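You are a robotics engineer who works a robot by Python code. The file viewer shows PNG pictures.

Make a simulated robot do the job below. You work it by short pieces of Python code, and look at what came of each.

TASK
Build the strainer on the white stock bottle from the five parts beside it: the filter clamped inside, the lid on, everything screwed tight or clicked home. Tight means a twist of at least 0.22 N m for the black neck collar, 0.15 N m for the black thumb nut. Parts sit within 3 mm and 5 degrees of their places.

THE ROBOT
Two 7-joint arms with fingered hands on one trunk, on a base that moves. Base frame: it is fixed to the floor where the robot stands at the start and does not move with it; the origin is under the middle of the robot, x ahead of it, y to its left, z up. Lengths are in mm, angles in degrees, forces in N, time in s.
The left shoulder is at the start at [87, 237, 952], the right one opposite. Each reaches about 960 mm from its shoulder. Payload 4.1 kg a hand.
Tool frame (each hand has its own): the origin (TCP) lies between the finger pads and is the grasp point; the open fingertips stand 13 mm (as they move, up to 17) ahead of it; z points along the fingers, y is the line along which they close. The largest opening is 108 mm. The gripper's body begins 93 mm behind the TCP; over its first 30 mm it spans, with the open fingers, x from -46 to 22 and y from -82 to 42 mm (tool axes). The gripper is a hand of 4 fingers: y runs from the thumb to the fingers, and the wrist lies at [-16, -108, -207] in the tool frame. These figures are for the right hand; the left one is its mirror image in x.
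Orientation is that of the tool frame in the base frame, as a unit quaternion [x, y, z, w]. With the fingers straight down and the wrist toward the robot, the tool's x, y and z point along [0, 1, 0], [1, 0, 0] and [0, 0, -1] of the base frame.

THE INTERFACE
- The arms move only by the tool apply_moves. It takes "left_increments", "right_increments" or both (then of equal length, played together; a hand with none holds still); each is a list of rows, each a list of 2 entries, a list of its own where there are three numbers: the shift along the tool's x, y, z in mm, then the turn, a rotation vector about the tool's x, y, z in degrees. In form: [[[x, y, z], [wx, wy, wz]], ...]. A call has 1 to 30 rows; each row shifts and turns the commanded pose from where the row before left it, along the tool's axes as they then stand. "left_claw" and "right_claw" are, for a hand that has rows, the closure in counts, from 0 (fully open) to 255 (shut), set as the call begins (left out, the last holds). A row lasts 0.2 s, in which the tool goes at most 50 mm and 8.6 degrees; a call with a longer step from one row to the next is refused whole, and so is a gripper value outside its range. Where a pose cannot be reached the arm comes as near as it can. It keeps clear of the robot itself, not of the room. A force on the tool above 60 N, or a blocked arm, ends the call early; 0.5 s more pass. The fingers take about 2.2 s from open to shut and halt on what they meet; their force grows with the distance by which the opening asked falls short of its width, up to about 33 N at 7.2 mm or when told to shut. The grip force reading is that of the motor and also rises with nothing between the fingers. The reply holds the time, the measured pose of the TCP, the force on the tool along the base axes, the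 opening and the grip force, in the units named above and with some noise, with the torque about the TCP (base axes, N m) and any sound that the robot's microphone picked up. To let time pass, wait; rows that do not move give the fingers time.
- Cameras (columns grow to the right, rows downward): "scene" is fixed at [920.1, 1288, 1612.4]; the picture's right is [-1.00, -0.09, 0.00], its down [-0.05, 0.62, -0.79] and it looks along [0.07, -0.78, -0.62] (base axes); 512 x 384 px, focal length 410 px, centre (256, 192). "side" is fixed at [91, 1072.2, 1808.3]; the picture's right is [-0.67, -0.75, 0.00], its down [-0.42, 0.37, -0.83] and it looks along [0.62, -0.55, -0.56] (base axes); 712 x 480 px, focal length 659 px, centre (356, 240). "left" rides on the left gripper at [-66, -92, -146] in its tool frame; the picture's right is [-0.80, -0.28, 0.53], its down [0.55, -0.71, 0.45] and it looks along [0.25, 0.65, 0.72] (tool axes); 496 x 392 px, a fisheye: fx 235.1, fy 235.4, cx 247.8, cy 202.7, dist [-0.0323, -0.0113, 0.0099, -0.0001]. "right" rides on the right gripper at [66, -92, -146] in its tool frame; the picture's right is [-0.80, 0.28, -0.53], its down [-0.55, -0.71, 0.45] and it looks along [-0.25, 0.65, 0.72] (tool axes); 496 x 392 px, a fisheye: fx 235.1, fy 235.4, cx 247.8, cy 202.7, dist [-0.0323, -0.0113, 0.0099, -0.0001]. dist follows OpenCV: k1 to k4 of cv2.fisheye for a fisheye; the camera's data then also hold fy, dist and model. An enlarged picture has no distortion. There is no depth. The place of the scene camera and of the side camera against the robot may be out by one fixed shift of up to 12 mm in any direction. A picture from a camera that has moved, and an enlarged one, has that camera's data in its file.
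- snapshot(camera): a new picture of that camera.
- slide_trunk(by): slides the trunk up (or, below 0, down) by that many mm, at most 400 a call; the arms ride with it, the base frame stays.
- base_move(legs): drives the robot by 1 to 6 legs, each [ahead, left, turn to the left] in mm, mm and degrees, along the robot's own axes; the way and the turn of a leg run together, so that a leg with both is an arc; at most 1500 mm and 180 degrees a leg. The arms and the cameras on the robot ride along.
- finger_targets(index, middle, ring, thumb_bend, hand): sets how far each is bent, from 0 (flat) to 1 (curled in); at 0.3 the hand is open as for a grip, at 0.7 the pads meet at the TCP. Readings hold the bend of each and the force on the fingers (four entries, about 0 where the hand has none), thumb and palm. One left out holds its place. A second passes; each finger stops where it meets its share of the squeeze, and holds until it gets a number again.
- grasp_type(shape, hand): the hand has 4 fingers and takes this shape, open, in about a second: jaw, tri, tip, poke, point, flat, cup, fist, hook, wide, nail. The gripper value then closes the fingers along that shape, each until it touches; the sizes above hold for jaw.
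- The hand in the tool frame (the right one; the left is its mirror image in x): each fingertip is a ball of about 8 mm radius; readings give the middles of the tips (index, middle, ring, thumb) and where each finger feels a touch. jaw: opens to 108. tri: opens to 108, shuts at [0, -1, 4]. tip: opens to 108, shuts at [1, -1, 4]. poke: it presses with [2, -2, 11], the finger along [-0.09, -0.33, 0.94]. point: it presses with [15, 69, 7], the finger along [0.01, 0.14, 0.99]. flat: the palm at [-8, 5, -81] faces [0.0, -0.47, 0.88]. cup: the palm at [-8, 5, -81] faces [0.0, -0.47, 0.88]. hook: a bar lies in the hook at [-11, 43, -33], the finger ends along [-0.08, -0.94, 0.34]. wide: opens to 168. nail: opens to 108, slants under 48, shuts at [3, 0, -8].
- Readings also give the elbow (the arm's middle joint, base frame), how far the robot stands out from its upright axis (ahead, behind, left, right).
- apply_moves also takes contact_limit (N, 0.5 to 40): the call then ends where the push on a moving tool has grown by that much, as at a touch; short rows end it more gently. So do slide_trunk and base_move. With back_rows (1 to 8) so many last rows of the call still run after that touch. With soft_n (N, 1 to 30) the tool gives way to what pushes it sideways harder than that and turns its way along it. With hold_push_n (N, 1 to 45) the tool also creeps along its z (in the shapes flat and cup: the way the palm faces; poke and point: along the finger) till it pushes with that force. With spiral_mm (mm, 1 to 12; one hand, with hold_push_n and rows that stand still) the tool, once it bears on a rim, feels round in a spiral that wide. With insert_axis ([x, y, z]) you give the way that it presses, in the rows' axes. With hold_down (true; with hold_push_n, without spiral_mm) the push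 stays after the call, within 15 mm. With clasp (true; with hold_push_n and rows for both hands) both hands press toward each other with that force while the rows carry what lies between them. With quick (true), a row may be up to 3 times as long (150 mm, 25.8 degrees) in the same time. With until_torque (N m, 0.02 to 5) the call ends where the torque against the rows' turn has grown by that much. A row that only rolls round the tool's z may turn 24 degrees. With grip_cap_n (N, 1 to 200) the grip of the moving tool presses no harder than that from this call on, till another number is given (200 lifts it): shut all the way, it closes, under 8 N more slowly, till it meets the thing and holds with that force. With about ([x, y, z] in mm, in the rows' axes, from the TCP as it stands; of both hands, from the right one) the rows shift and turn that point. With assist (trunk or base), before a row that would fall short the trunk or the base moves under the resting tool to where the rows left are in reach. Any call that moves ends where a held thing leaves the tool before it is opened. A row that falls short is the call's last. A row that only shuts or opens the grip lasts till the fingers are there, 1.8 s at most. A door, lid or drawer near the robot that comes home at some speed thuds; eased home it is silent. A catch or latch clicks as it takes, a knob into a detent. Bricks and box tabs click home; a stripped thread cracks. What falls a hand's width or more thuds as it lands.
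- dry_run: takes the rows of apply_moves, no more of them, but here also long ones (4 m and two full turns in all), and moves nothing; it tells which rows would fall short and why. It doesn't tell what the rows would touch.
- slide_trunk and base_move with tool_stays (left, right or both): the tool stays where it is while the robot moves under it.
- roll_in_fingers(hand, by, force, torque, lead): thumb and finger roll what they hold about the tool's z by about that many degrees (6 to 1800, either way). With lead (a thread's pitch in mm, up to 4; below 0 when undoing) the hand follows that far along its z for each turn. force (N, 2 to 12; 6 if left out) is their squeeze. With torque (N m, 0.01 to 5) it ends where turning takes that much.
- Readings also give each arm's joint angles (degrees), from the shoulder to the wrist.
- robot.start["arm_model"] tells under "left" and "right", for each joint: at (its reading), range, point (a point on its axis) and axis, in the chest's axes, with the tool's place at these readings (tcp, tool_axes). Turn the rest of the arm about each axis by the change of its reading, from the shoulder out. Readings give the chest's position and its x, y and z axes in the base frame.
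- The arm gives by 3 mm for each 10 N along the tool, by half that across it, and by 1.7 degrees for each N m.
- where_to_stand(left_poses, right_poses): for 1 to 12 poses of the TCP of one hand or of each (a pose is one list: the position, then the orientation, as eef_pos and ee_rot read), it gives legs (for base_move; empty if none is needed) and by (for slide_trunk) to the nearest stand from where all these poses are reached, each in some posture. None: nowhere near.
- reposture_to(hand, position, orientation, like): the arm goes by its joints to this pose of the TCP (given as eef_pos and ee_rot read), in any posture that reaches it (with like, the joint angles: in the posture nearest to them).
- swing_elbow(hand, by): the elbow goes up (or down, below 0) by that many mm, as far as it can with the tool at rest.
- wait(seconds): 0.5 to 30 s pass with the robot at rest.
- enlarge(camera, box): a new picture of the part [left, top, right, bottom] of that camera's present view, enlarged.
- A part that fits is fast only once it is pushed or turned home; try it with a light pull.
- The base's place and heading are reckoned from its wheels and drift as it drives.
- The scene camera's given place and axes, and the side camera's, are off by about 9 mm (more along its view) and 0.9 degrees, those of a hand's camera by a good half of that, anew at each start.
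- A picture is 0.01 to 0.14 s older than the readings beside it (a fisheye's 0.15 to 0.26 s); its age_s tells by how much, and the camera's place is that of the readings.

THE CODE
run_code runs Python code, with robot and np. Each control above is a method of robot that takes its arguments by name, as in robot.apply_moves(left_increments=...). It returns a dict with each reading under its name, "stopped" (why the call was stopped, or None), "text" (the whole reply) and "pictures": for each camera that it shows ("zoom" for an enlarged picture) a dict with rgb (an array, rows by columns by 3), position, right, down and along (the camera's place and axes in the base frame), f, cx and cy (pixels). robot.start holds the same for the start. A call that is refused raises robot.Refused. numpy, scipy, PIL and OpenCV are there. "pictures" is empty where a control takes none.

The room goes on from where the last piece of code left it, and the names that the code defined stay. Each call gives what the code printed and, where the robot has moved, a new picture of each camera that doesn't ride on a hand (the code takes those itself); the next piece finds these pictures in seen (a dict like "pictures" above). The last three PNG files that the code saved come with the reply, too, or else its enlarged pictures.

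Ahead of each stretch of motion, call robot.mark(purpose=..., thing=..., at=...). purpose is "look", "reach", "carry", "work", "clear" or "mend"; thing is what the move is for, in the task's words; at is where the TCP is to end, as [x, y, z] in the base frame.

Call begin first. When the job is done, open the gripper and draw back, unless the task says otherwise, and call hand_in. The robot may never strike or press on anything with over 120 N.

Request:
begin()

```text
The code runs in /workdir/runs/start0.
t: 0.0
left_eef_pos: [497.4, 431.5, 1043.1]
left_ee_rot: [0.707, 0.707, -0.001, 0.0]
left_contact_force: [0.5, 0.4, 0.0]
left_ft_torque: [0.01, 0.01, 0.0]
left_width: 107.6
left_finger_force: 0.1
left_shape: jaw
left_bend: [0.3, 0.3, 0.3, 0.3]
left_finger forces: [0.0, 0.0, 0.1, 0.1, 0.0, 0.1]
left_fingertips: [[-9.4, 61.5, 3.6], [10.2, 61.6, 3.6], [28.7, 62.5, -0.8], [6.7, -61.4, 2.0]]
left_joint angles: [52.3, 99.1, -7.2, 120.3, 98.3, -92.6, 43.3]
left_elbow: [152.8, 600.8, 1052.9]
right_eef_pos: [691.4, -50.9, 1095.2]
right_ee_rot: [0.707, 0.708, -0.001, -0.001]
right_contact_force: [-0.3, 0.0, -0.3]
right_ft_torque: [0.01, -0.02, 0.0]
right_width: 107.9
right_finger_force: 0.1
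right_shape: jaw
right_bend: [0.3, 0.3, 0.3, 0.3]
right_finger forces: [0.0, 0.0, 0.0, 0.0, 0.0, 0.1]
right_fingertips: [[9.8, 60.9, 3.7], [-9.8, 62.5, 4.7], [-28.1, 62.0, -0.7], [-6.6, -61.2, 2.2]]
right_joint angles: [112.0, 42.1, -60.0, 61.8, -102.6, 95.0, -137.4]
right_elbow: [417.9, -318.2, 1155.6]
trunk travel left (down, up): [-450.0, 490.0]
robot x, y, heading: [0.1, -0.9, -0.2]
stands out: [773.0, 289.0, 678.0, 395.0]
chest position: [4.0, 1.2, 942.7]
chest axes: [[1.0, 0.0, -0.0037], [0.0, 1.0, -0.0015], [0.0037, 0.0015, 1.0]]
at 0 s; pictures: scene, side
```

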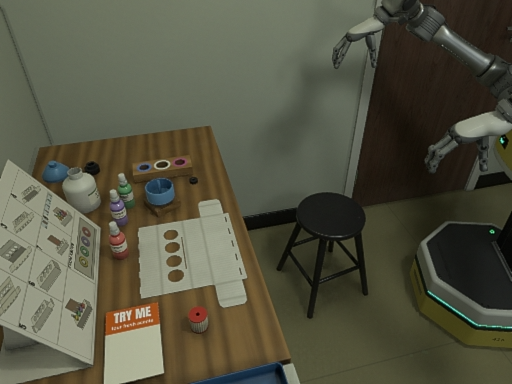

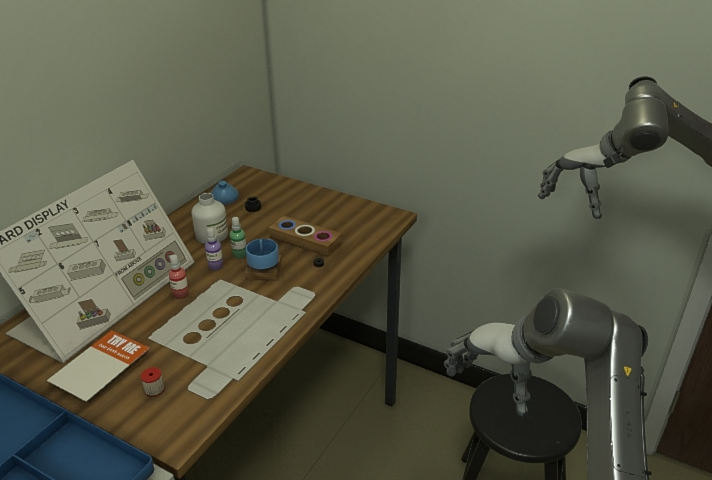

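```python
from PIL import Image
import numpy as np, json
print(robot.start.keys())
for k,v in robot.start['pictures'].items():
    print(k,{a:b for a,b in v.items() if a!='rgb'})
print(json.dumps(robot.start['arm_model'],default=str))
def sv(p,n,s=1):
    im=Image.fromarray(np.asarray(p['rgb']).astype(np.uint8))
    if s!=1: im=im.resize((int(im.width*s),int(im.height*s)),Image.LANCZOS)
    im.save(n)
r=robot.enlarge(camera='side',box=[180,165,350,290])
z1=r['pictures']['zoom']; print({a:b for a,b in z1.items() if a!='rgb'}, z1['rgb'].shape)
r=robot.enlarge(camera='scene',box=[35,125,215,260])
z2=r['pictures']['zoom']; print({a:b for a,b in z2.items() if a!='rgb'}, z2['rgb'].shape)
sv(z1,'a.png');sv(z2,'b.png')
```

```text
dict_keys(['stopped', 'text', 't', 'left_eef_pos', 'left_ee_rot', 'left_contact_force', 'left_ft_torque', 'left_width', 'left_finger_force', 'left_shape', 'left_bend', 'left_finger forces', 'left_fingertips', 'left_joint angles', 'left_elbow', 'right_eef_pos', 'right_ee_rot', 'right_contact_force', 'right_ft_torque', 'right_width', 'right_finger_force', 'right_shape', 'right_bend', 'right_finger forces', 'right_fingertips', 'right_joint angles', 'right_elbow', 'trunk travel left (down, up)', 'robot x, y, heading', 'stands out', 'chest position', 'chest axes', 'pictures', 'arm_model'])
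scene {'position': array([ 920.1, 1288. , 1612.4]), 'right': array([-0.9961, -0.0881,  0.    ]), 'down': array([-0.0545,  0.6158, -0.786 ]), 'along': array([ 0.0693, -0.783 , -0.6182]), 'f': 409.7, 'cx': 256.0, 'cy': 192.0, 'age_s': 0.113}
right {'position': array([ 601.1,   14.9, 1241.8]), 'right': array([ 0.2841, -0.7968,  0.5332]), 'down': array([-0.7055, -0.5504, -0.4466]), 'along': array([ 0.6493, -0.2493, -0.7186]), 'f': 235.1, 'cx': 247.8, 'cy': 202.7, 'fy': 235.4, 'dist': array([-0.0323, -0.0113,  0.0099, -0.0001]), 'model': 'fisheye', 'age_s': 0.158}
left {'position': array([ 404.6,  365.4, 1189.8]), 'right': array([-0.2835, -0.7993, -0.5298]), 'down': array([-0.7069,  0.5475, -0.4477]), 'along': array([ 0.6479,  0.2476, -0.7204]), 'f': 235.1, 'cx': 247.8, 'cy': 202.7, 'fy': 235.4, 'dist': array([-0.0323, -0.0113,  0.0099, -0.0001]), 'model': 'fisheye', 'age_s': 0.217}
side {'position': array([  91. , 1072.2, 1808.3]), 'right': array([-0.6653, -0.7466,  0.    ]), 'down': array([-0.4205,  0.3748, -0.8263]), 'along': array([ 0.6168, -0.5497, -0.5633]), 'f': 659.4, 'cx': 356.0, 'cy': 240.0, 'age_s': 0.123}
{"left": {"at": [52.32, 99.13, -7.23, 120.29, 98.26, -92.57, 43.32], "range": [[-66.0, 170.0], [-23.0, 147.0], [-147.0, 147.0], [2.0, 144.0], [-164.0, 164.0], [-115.0, 115.0], [-172.0, 172.0]], "point": [[66.5, 164.2, 0.8], [83.7, 235.3, 9.1], [96.3, 346.8, 33.5], [148.0, 599.9, 111.7], [220.4, 550.2, 178.4], [379.6, 443.6, 312.3], [413.0, 443.6, 268.5]], "axis": [[0.0011, -0.9549, -0.297], [0.6084, -0.235, 0.7581], [-0.1102, -0.9709, -0.2126], [0.7032, 0.075, -0.707], [-0.5509, 0.6861, -0.4751], [-0.5458, -0.7269, -0.4168], [-0.606, -0.0011, 0.7955]], "slides": [false, false, false, false, false, false, false], "tcp": [488.9, 427.6, 105.9], "tool_axes": [[0.0001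, 1.0, 0.0014], [1.0, -0.0001, 0.0053], [0.0053, 0.0014, -1.0]]}, "right": {"at": [111.97, 42.11, -60.02, 61.79, -102.58, 95.01, -137.36], "range": [[-66.0, 170.0], [-23.0, 147.0], [-147.0, 147.0], [2.0, 144.0], [-164.0, 164.0], [-115.0, 115.0], [-172.0, 172.0]], "point": [[66.5, -167.1, 0.3], [86.5, -231.9, 28.8], [182.9, -266.7, 80.7], [412.6, -318.7, 212.4], [489.6, -269.7, 274.3], [573.3, -70.4, 363.4], [606.7, -70.3, 319.7]], "axis": [[-0.0011, -0.9558, 0.2941], [0.3774, -0.2727, -0.885], [0.8394, -0.303, 0.4513], [-0.5224, -0.2201, 0.8238], [0.5291, 0.6739, 0.5156], [-0.5388, 0.7363, -0.4093], [0.6068, 0.0021, -0.7949]], "slides": [false, false, false, false, false, false, false], "tcp": [682.8, -53.7, 157.2], "tool_axes": [[-0.0006, 1.0, 0.0022], [1.0, 0.0005, 0.0062], [0.0062, 0.0022, -1.0]]}}
{'position': array([  91. , 1072.2, 1808.3]), 'right': array([-0.6653, -0.7466,  0.    ]), 'down': array([-0.4205,  0.3748, -0.8263]), 'along': array([ 0.6168, -0.5497, -0.5633]), 'f': 2532.1, 'cx': 705.4, 'cy': 288.0, 'age_s': 0.123} (480, 712, 3)
{'position': array([ 920.1, 1288. , 1612.4]), 'right': array([-0.9961, -0.0881,  0.    ]), 'down': array([-0.0545,  0.6158, -0.786 ]), 'along': array([ 0.0693, -0.783 , -0.6182]), 'f': 1165.3, 'cx': 628.6, 'cy': 190.6, 'age_s': 0.113} (384, 512, 3)
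at 0 s; pictures: a.png, b.png
```

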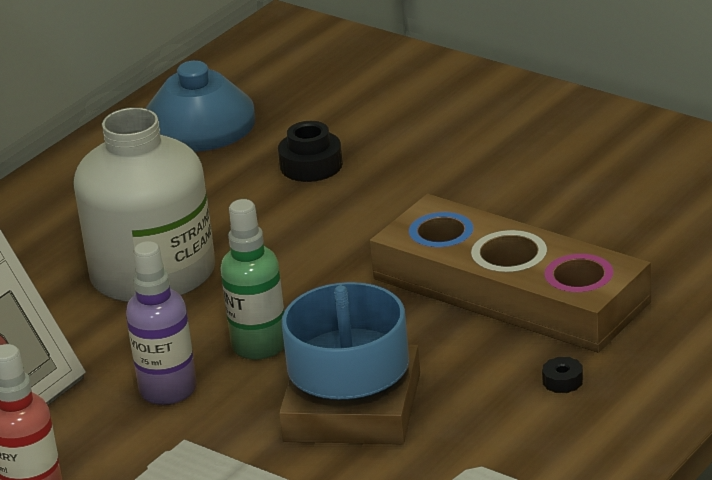

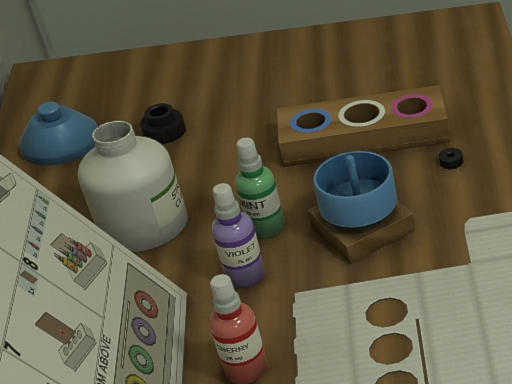

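```python
def zoom(cam,box,name=None,s=1):
    r=robot.enlarge(camera=cam,box=box); z=r['pictures']['zoom']
    if name: sv(z,name,s)
    return z
za=zoom('side',[235,205,353,285],'a.png',1.5)
zb=zoom('scene',[125,145,210,215],'b.png',2)
zc=zoom('side',[170,165,288,245],'c.png',1.5)
```

```text
at 0 s; pictures: a.png, b.png, c.png
```

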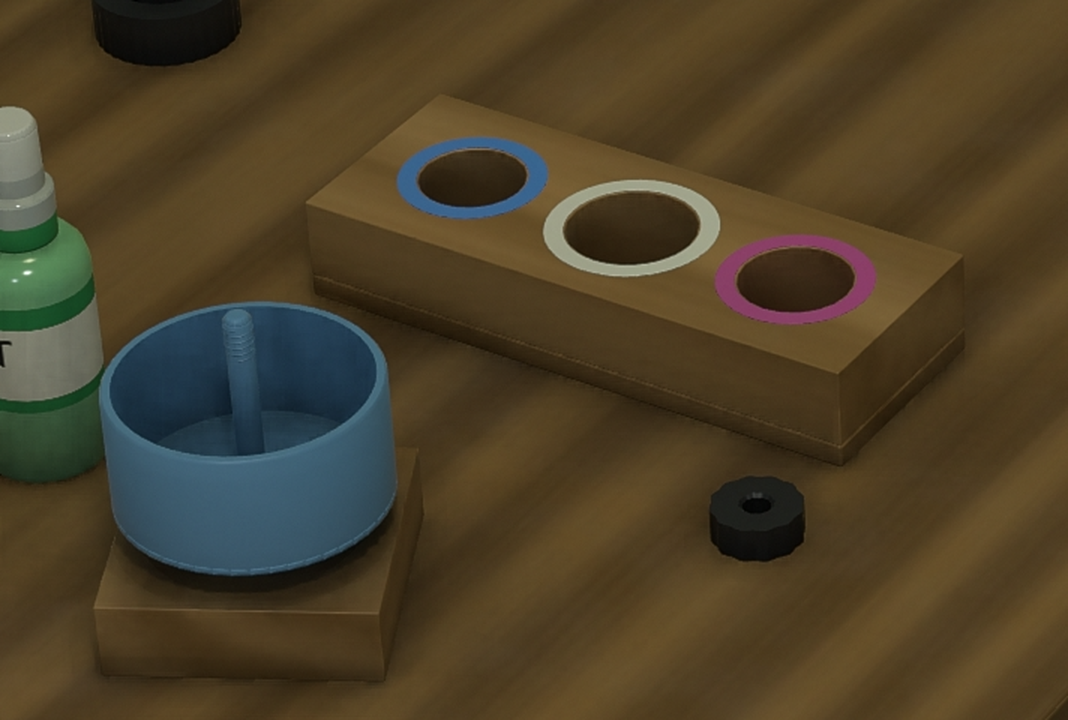

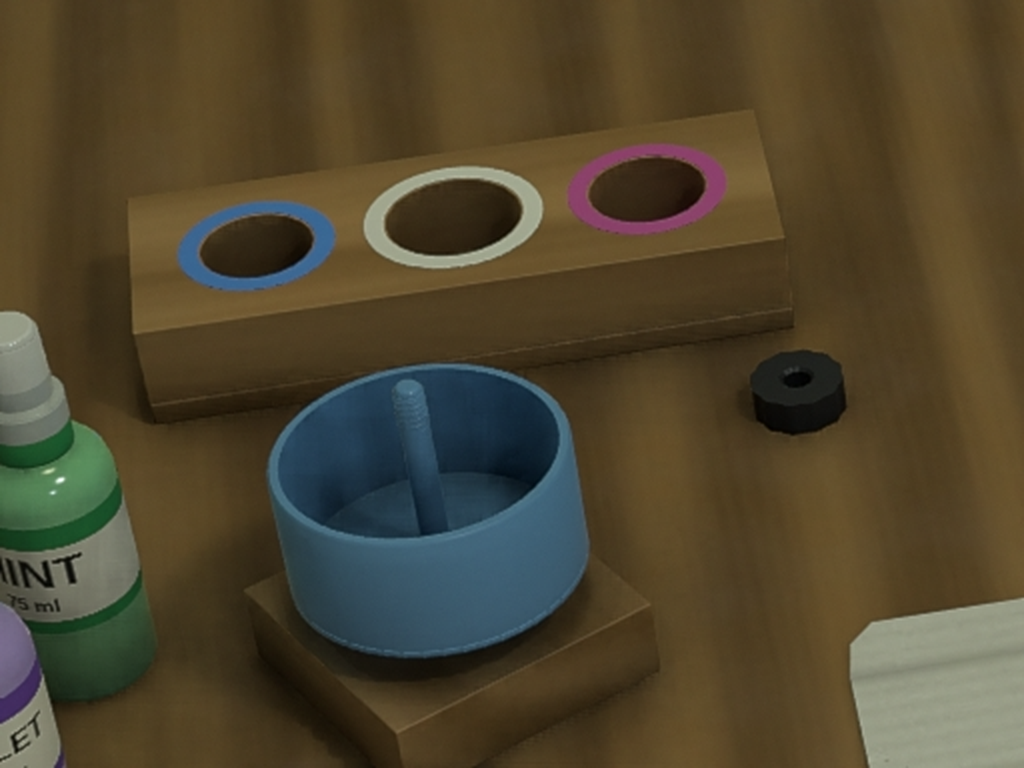

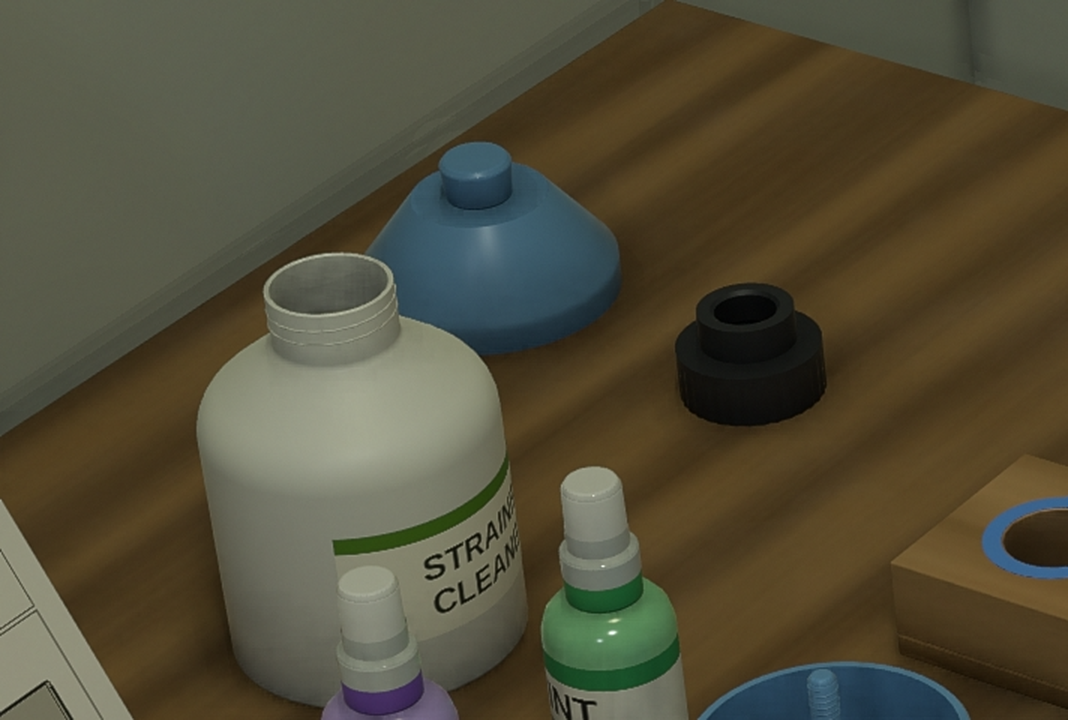

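```python
zd=zoom('side',[95,345,213,425],'a.png',1.5)
ze=zoom('scene',[160,285,245,349],'b.png',2)
zf=zoom('side',[0,150,260,370],'c.png',1.5)
```

```text
at 0 s; pictures: a.png, b.png, c.png
```

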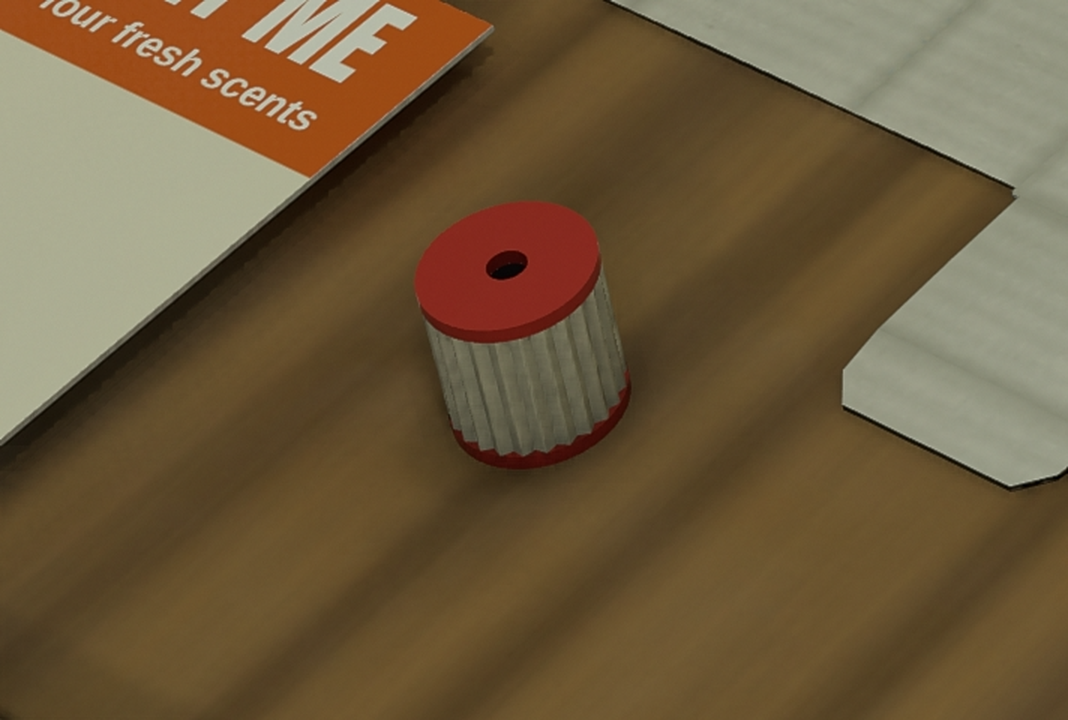

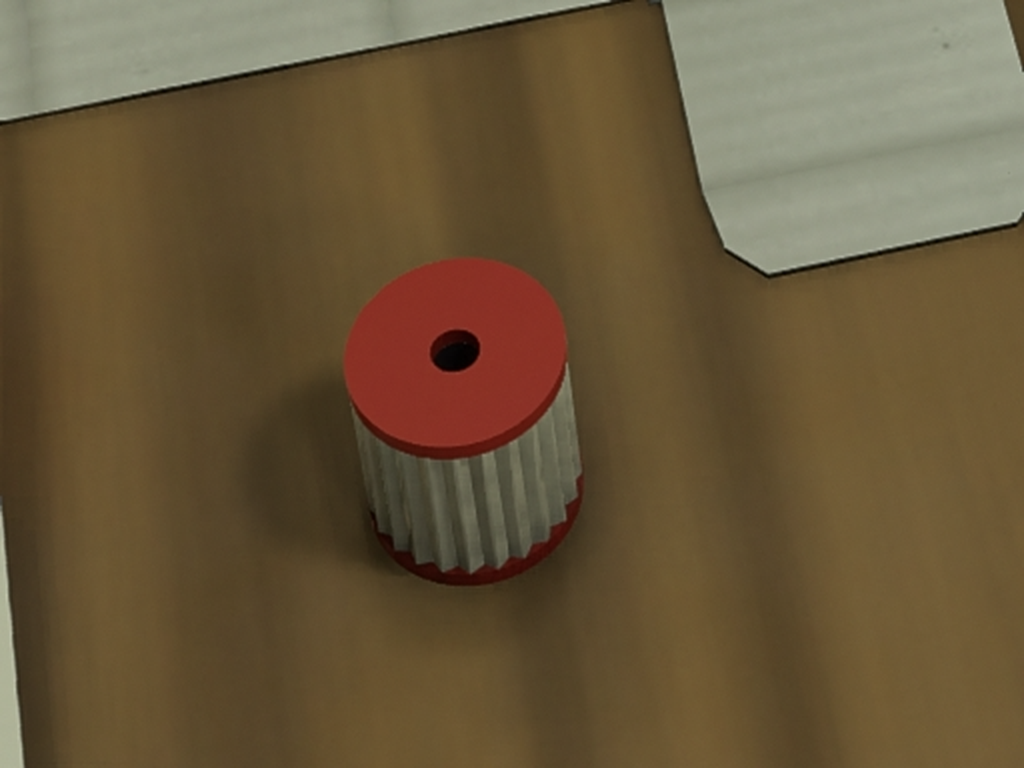

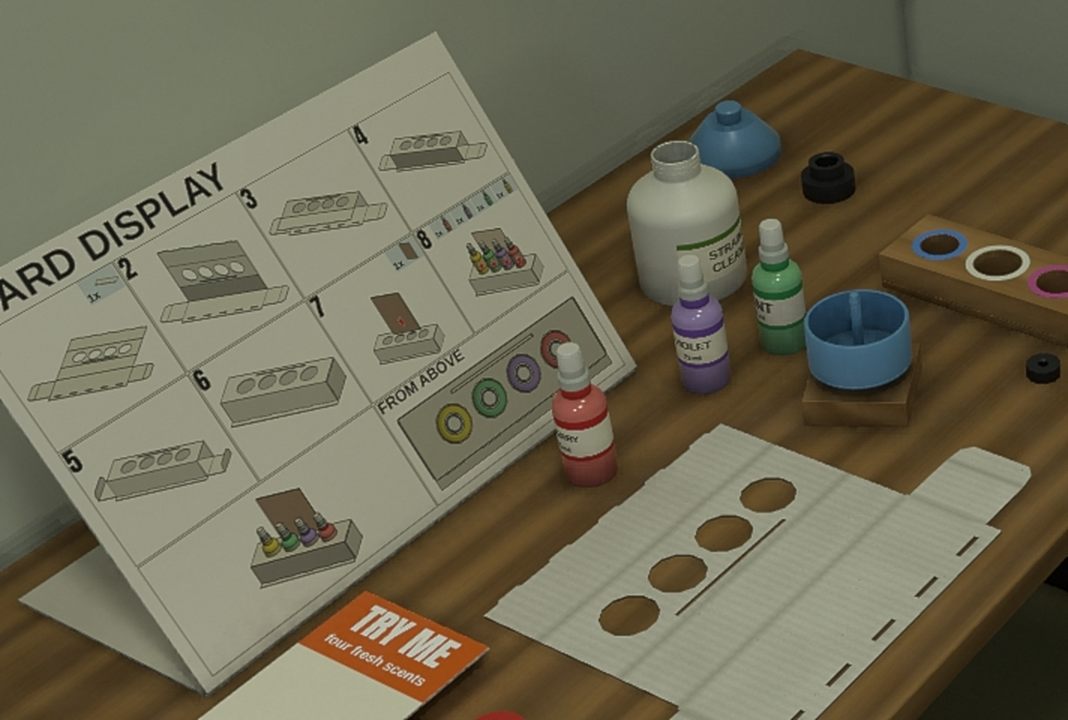

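```python
import cv2
from scipy.spatial.transform import Rotation as Rot
def camR(c): 
    R=np.array([c['right'],c['down'],c['along']],float).T
    u,s,vt=np.linalg.svd(R); return u@vt
def ray(c,u,v):
    if c.get('model')=='fisheye':
        K=np.array([[c['f'],0,c['cx']],[0,c['fy'],c['cy']],[0,0,1.]])
        p=cv2.fisheye.undistortPoints(np.array([[[u,v]]],float),K,np.array(c['dist'],float))[0,0]
        d=np.array([p[0],p[1],1])
    else: d=np.array([(u-c['cx'])/c['f'],(v-c['cy'])/c['f'],1])
    d=camR(c)@d
    return np.array(c['position'],float),d/np.linalg.norm(d)
def proj(c,P):
    P=np.atleast_2d(np.array(P,float)); q=(P-np.array(c['position']))@camR(c)
    if c.get('model')=='fisheye':
        r=np.hypot(q[:,0],q[:,1]); th=np.arctan2(r,q[:,2]); k=c['dist']
        td=th*(1+k[0]*th**2+k[1]*th**4+k[2]*th**6+k[3]*th**8)
        return np.c_[c['cx']+c['f']*td*q[:,0]/r,c['cy']+c['fy']*td*q[:,1]/r]
    return np.c_[c['cx']+c['f']*q[:,0]/q[:,2],c['cy']+c['f']*q[:,1]/q[:,2]]
def tri(rs):
    A=np.zeros((3,3));b=np.zeros(3)
    for o,d in rs:
        M=np.eye(3)-np.outer(d,d);A+=M;b+=M@o
    p=np.linalg.solve(A,b)
    return p,[round(float(np.linalg.norm(np.cross(p-o,d))),1) for o,d in rs]
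def onz(c,u,v,z):
    o,d=ray(c,u,v); return o+d*(z-o[2])/d[2]
np.set_printoptions(precision=1,suppress=True,linewidth=160)
P={}
P['nut']=tri([ray(za,757/1.5,502/1.5),ray(zb,797/2,376/2)])
P['stud']=tri([ray(za,237/1.5,315/1.5),ray(zb,407/2,386/2)])
P['cuprim']=tri([ray(za,244/1.5,381/1.5),ray(zb,421/2,452/2)])
P['filter']=tri([ray(zd,507/1.5,265/1.5),ray(ze,455/2,351/2)])
P['neck']=tri([ray(z1,131,123),ray(z2,114,134)])
P['collar']=tri([ray(z1,309,131),ray(z2,160,112)])
P['lid']=tri([ray(z1,193,69),ray(z2,49,108)])
P['rackblue']=tri([ray(za,473/1.5,178/1.5),ray(zb,257/2,246/2)])
P['rackpink']=tri([ray(za,796/1.5,279/1.5),ray(zb,647/2,189/2)])
P['rackcornerbottom']=tri([ray(za,842/1.5,464/1.5),ray(zb,793/2,326/2)])
P['cardcorner']=tri([ray(zd,1010/1.5,488/1.5),ray(ze,771/2,275/2)])
S=robot.start['pictures']
P['tablecorner']=tri([ray(S['side'],417,213),ray(S['scene'],210,126)])
P['tablecorner2']=tri([ray(S['side'],246,165),ray(S['scene'],39,147)])
P['tablecorner3']=tri([ray(S['side'],180,473),ray(S['scene'],290,358)])
P['stool']=tri([ray(S['side'],525,416),ray(S['scene'],331,214)])
P['mint']=tri([ray(z1,243,206),ray(z2,246,144)])
P['violet']=tri([ray(z1,147,248),ray(z2,223,190)])
P['berry']=tri([ray(z1,8,353),ray(z2,221,282)])
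P['postertop']=tri([ray(S['side'],133,160),ray(S['scene'],8,160)])
P['posterbot']=tri([ray(S['side'],194,262),ray(S['scene'],100,228)])
for k,v in P.items(): print(k,v)
hl=robot.snapshot(camera='left')['pictures']['left'];hr=robot.snapshot(camera='right')['pictures']['right']
sv(hl,'a.png',2);sv(hr,'b.png',2)
```

```text
nut (array([1228.5,  190.3,  774. ]), [10.1, 10.1])
stud (array([1303.9,  317.2,  859.8]), [9.4, 9.4])
cuprim (array([1303.4,  317.3,  836.9]), [9.3, 9.3])
filter (array([1101.7,  739.6,  809.4]), [3.6, 3.6])
neck (array([1557.5,  323.4,  878.7]), [9.3, 9.3])
collar (array([1604.4,  146.1,  782.4]), [10.6, 10.6])
lid (array([1728.8,  173.8,  798.5]), [11.7, 11.7])
rackblue (array([1405.4,  162.4,  792.3]), [10.8, 10.8])
rackpink (array([1288.3,  125.7,  796.1]), [10.9, 10.9])
rackcornerbottom (array([1239.6,  148.5,  762.3]), [10.3, 10.3])
cardcorner (array([1059.1,  646.1,  705.4]), [6.5, 6.5])
tablecorner (array([1241.5, -202.4,  758.9]), [12.5, 12.5])
tablecorner2 (array([1900.6,  -21.2,  729.7]), [15.0, 15.0])
tablecorner3 (array([886.3, 800.4, 759.2]), [4.6, 4.6])
stool (array([ 702.8, -100.7,  396.4]), [15.3, 15.3])
mint (array([1414. ,  321.3,  873.7]), [8.8, 8.8])
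violet (array([1410.4,  400. ,  874. ]), [7.9, 7.9])
berry (array([1365.5,  529.5,  871.2]), [6.6, 6.6])
postertop (array([1620. ,  483.2, 1025.4]), [9.6, 9.6])
posterbot (array([1464.8,  434.7,  757.8]), [8.5, 8.5])
at 0 s; pictures: a.png, b.png
```

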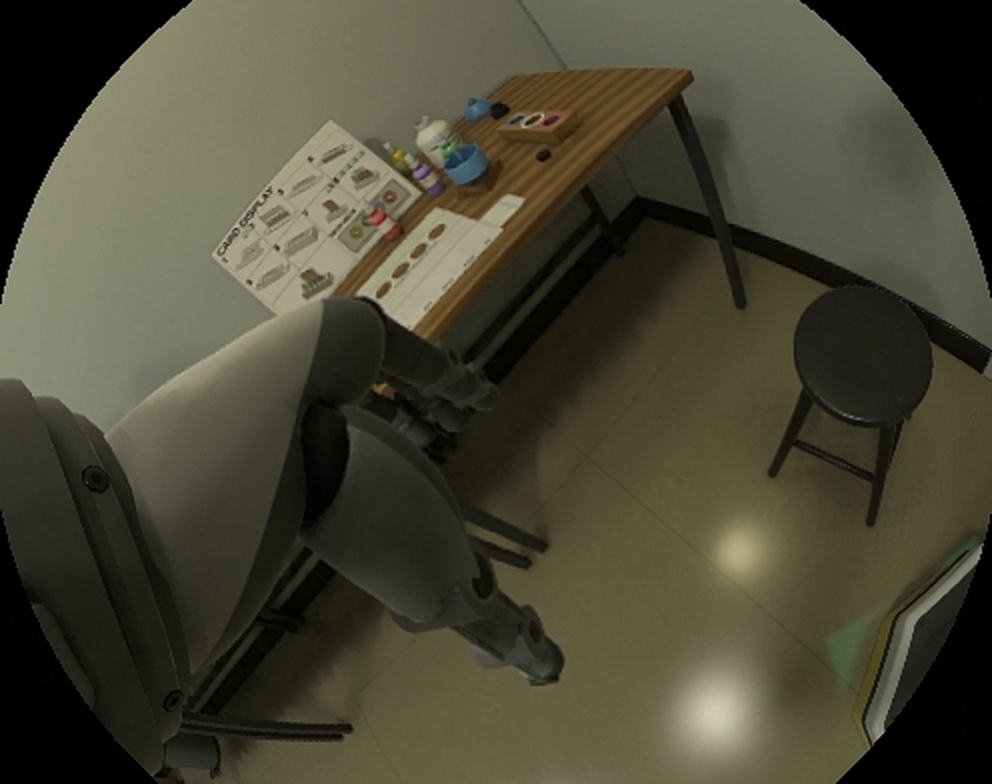

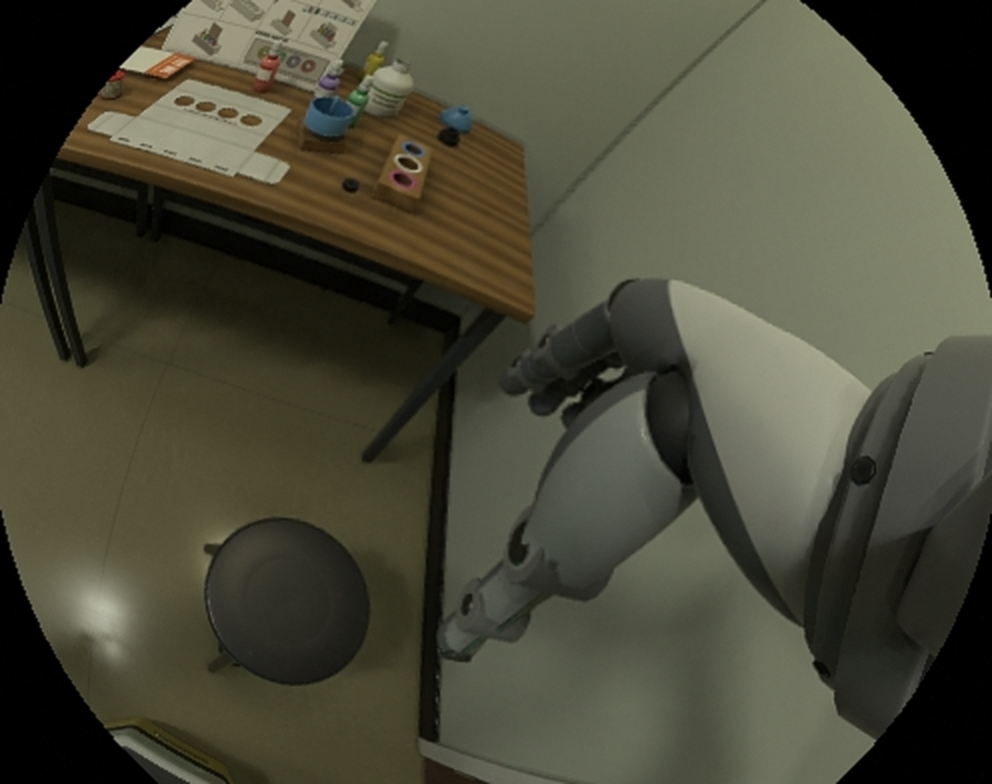

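```python
zl=zoom('left',[170,25,300,128],'a.png',2.4)
zr=zoom('right',[115,10,245,113],'b.png',2.4)
zr2=zoom('right',[30,0,160,103],'c.png',2.4)
print({a:b for a,b in zl.items() if a!='rgb'},zl['rgb'].shape)
print({a:b for a,b in zr.items() if a!='rgb'})
```

```text
{'position': array([ 404.6,  365.4, 1189.8]), 'right': array([-0.3, -0.8, -0.5]), 'down': array([-0.7,  0.5, -0.4]), 'along': array([ 0.6,  0.2, -0.7]), 'f': 663.9, 'cx': 300.6, 'cy': 700.6, 'age_s': 0.217} (496, 496, 3)
{'position': array([ 601.1,   14.9, 1241.8]), 'right': array([ 0.3, -0.8,  0.5]), 'down': array([-0.7, -0.6, -0.4]), 'along': array([ 0.6, -0.2, -0.7]), 'f': 510.9, 'cx': 493.3, 'cy': 701.7, 'age_s': 0.158}
at 0 s; pictures: a.png, b.png, c.png
```

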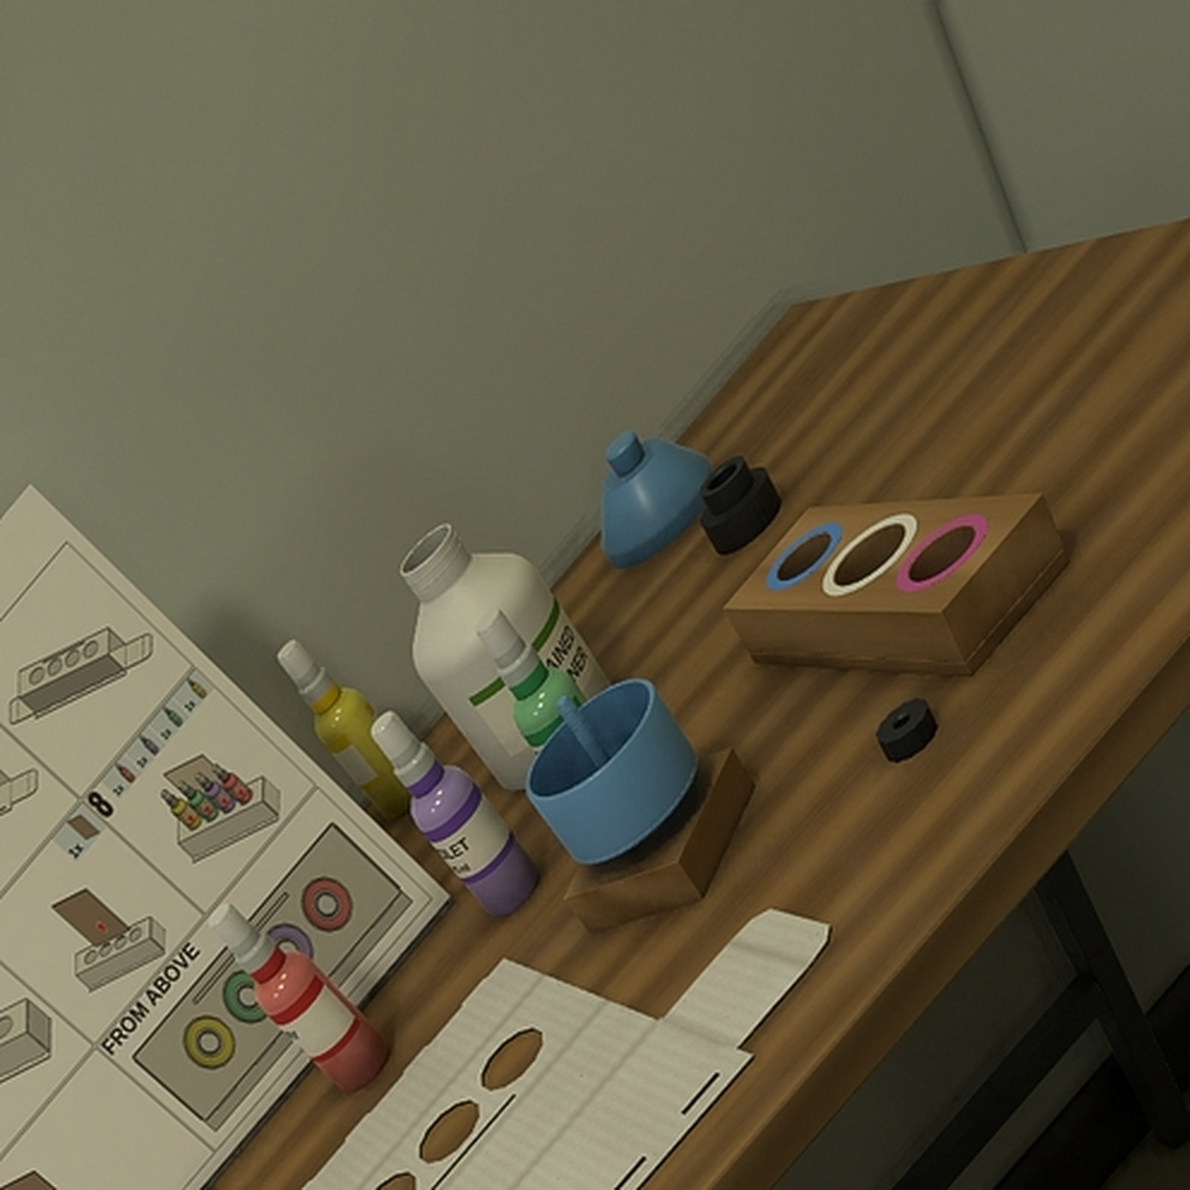

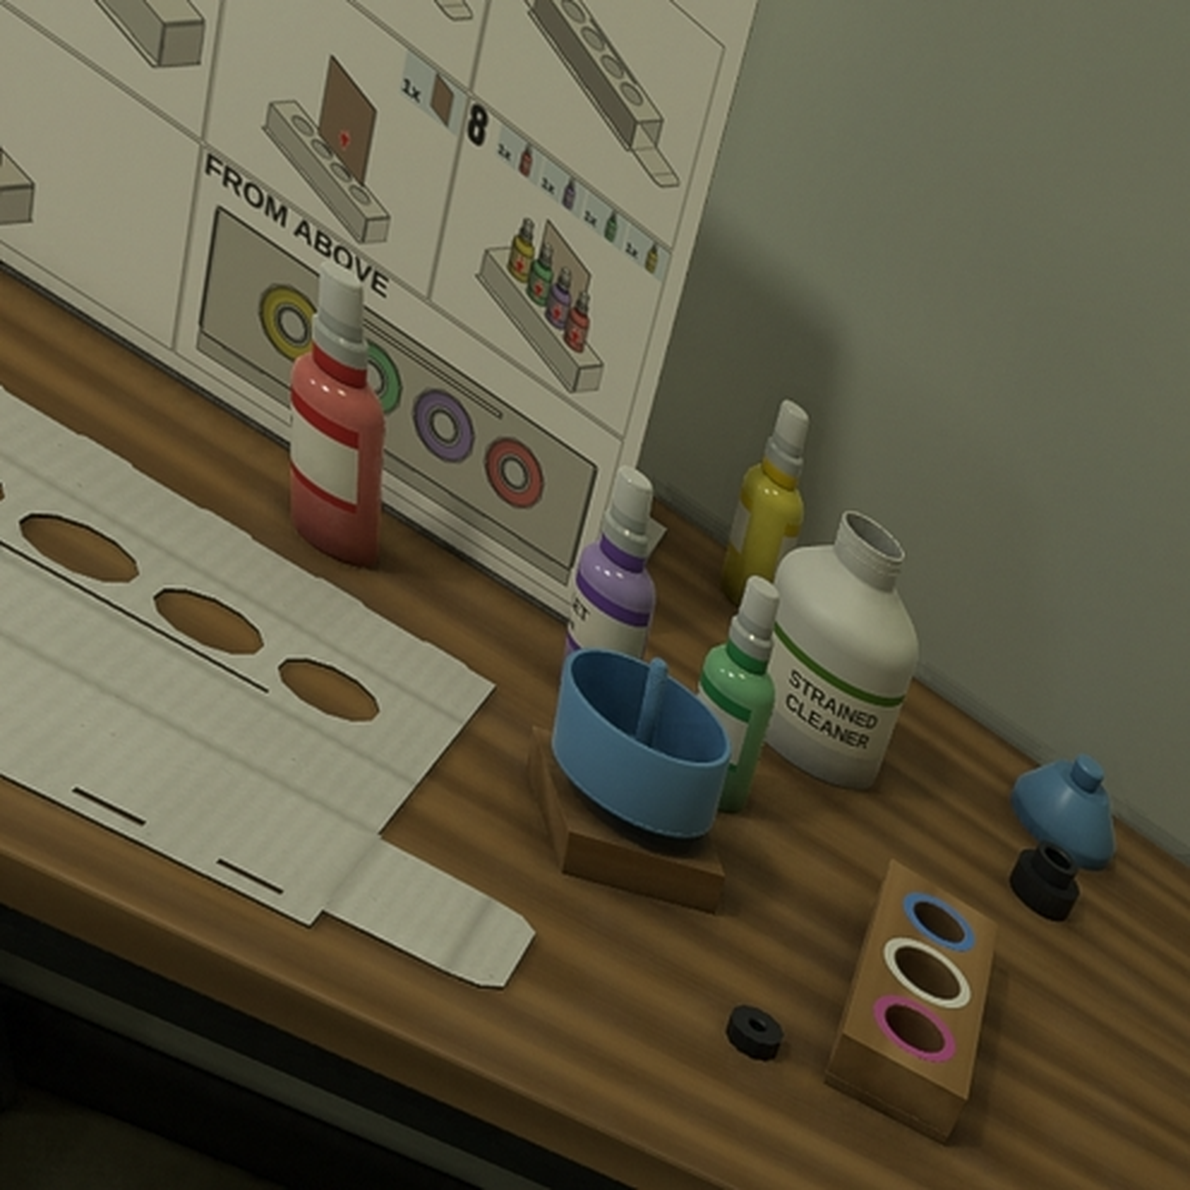

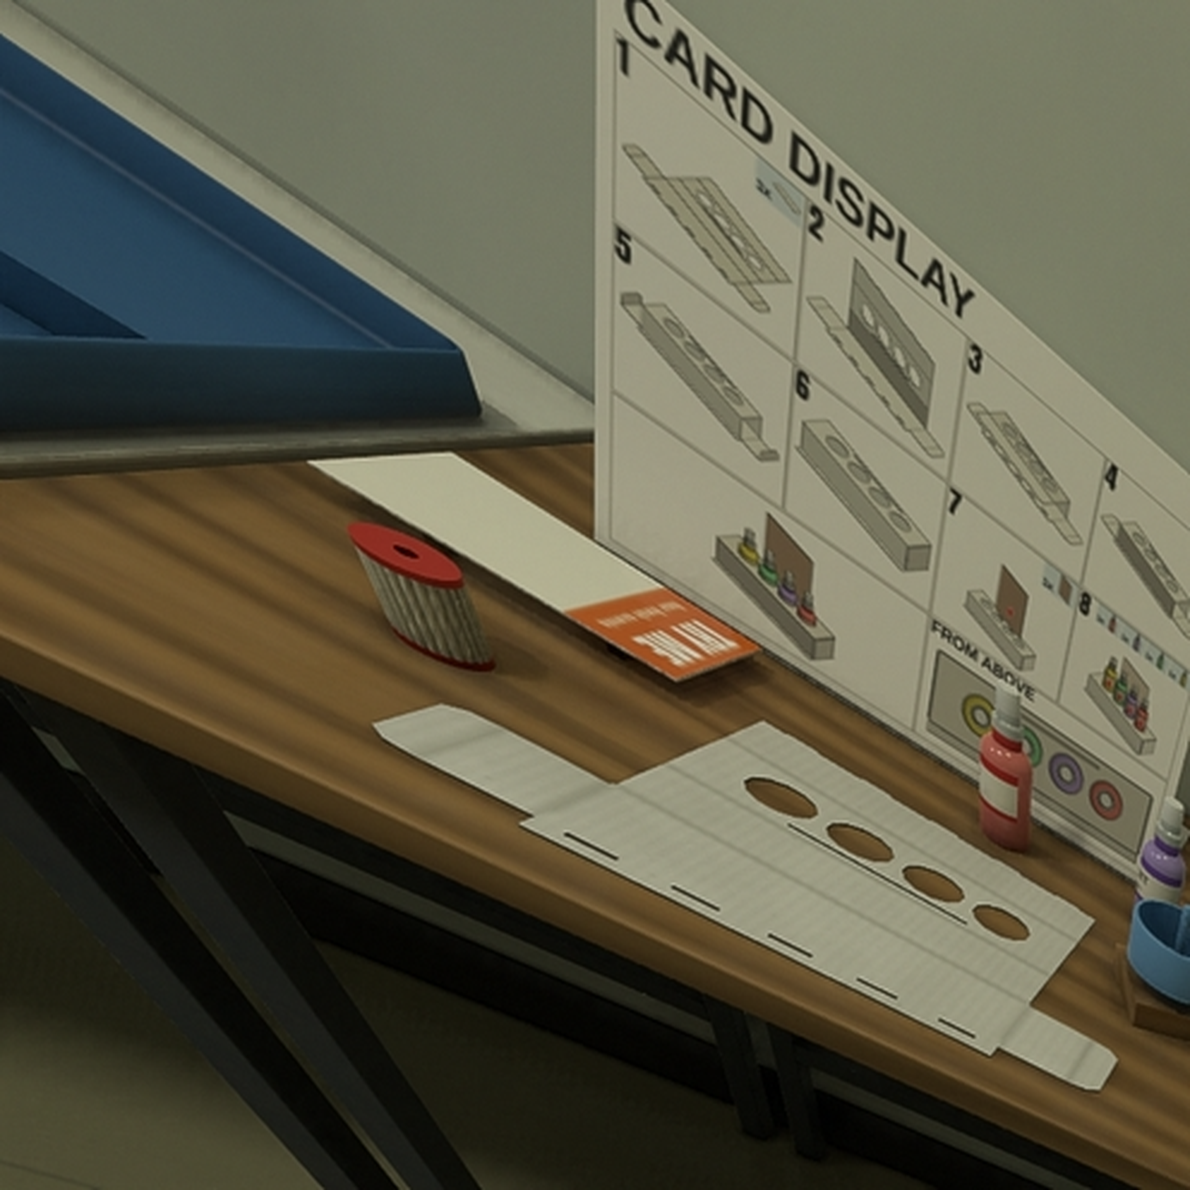

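```python
zg=zoom('scene',[35,148,120,212],'a.png',2)
zh=zoom('scene',[130,190,260,310],'b.png',2)
zi=zoom('side',[140,260,340,410],'c.png',1.5)
```

```text
at 0 s; pictures: a.png, b.png, c.png
```

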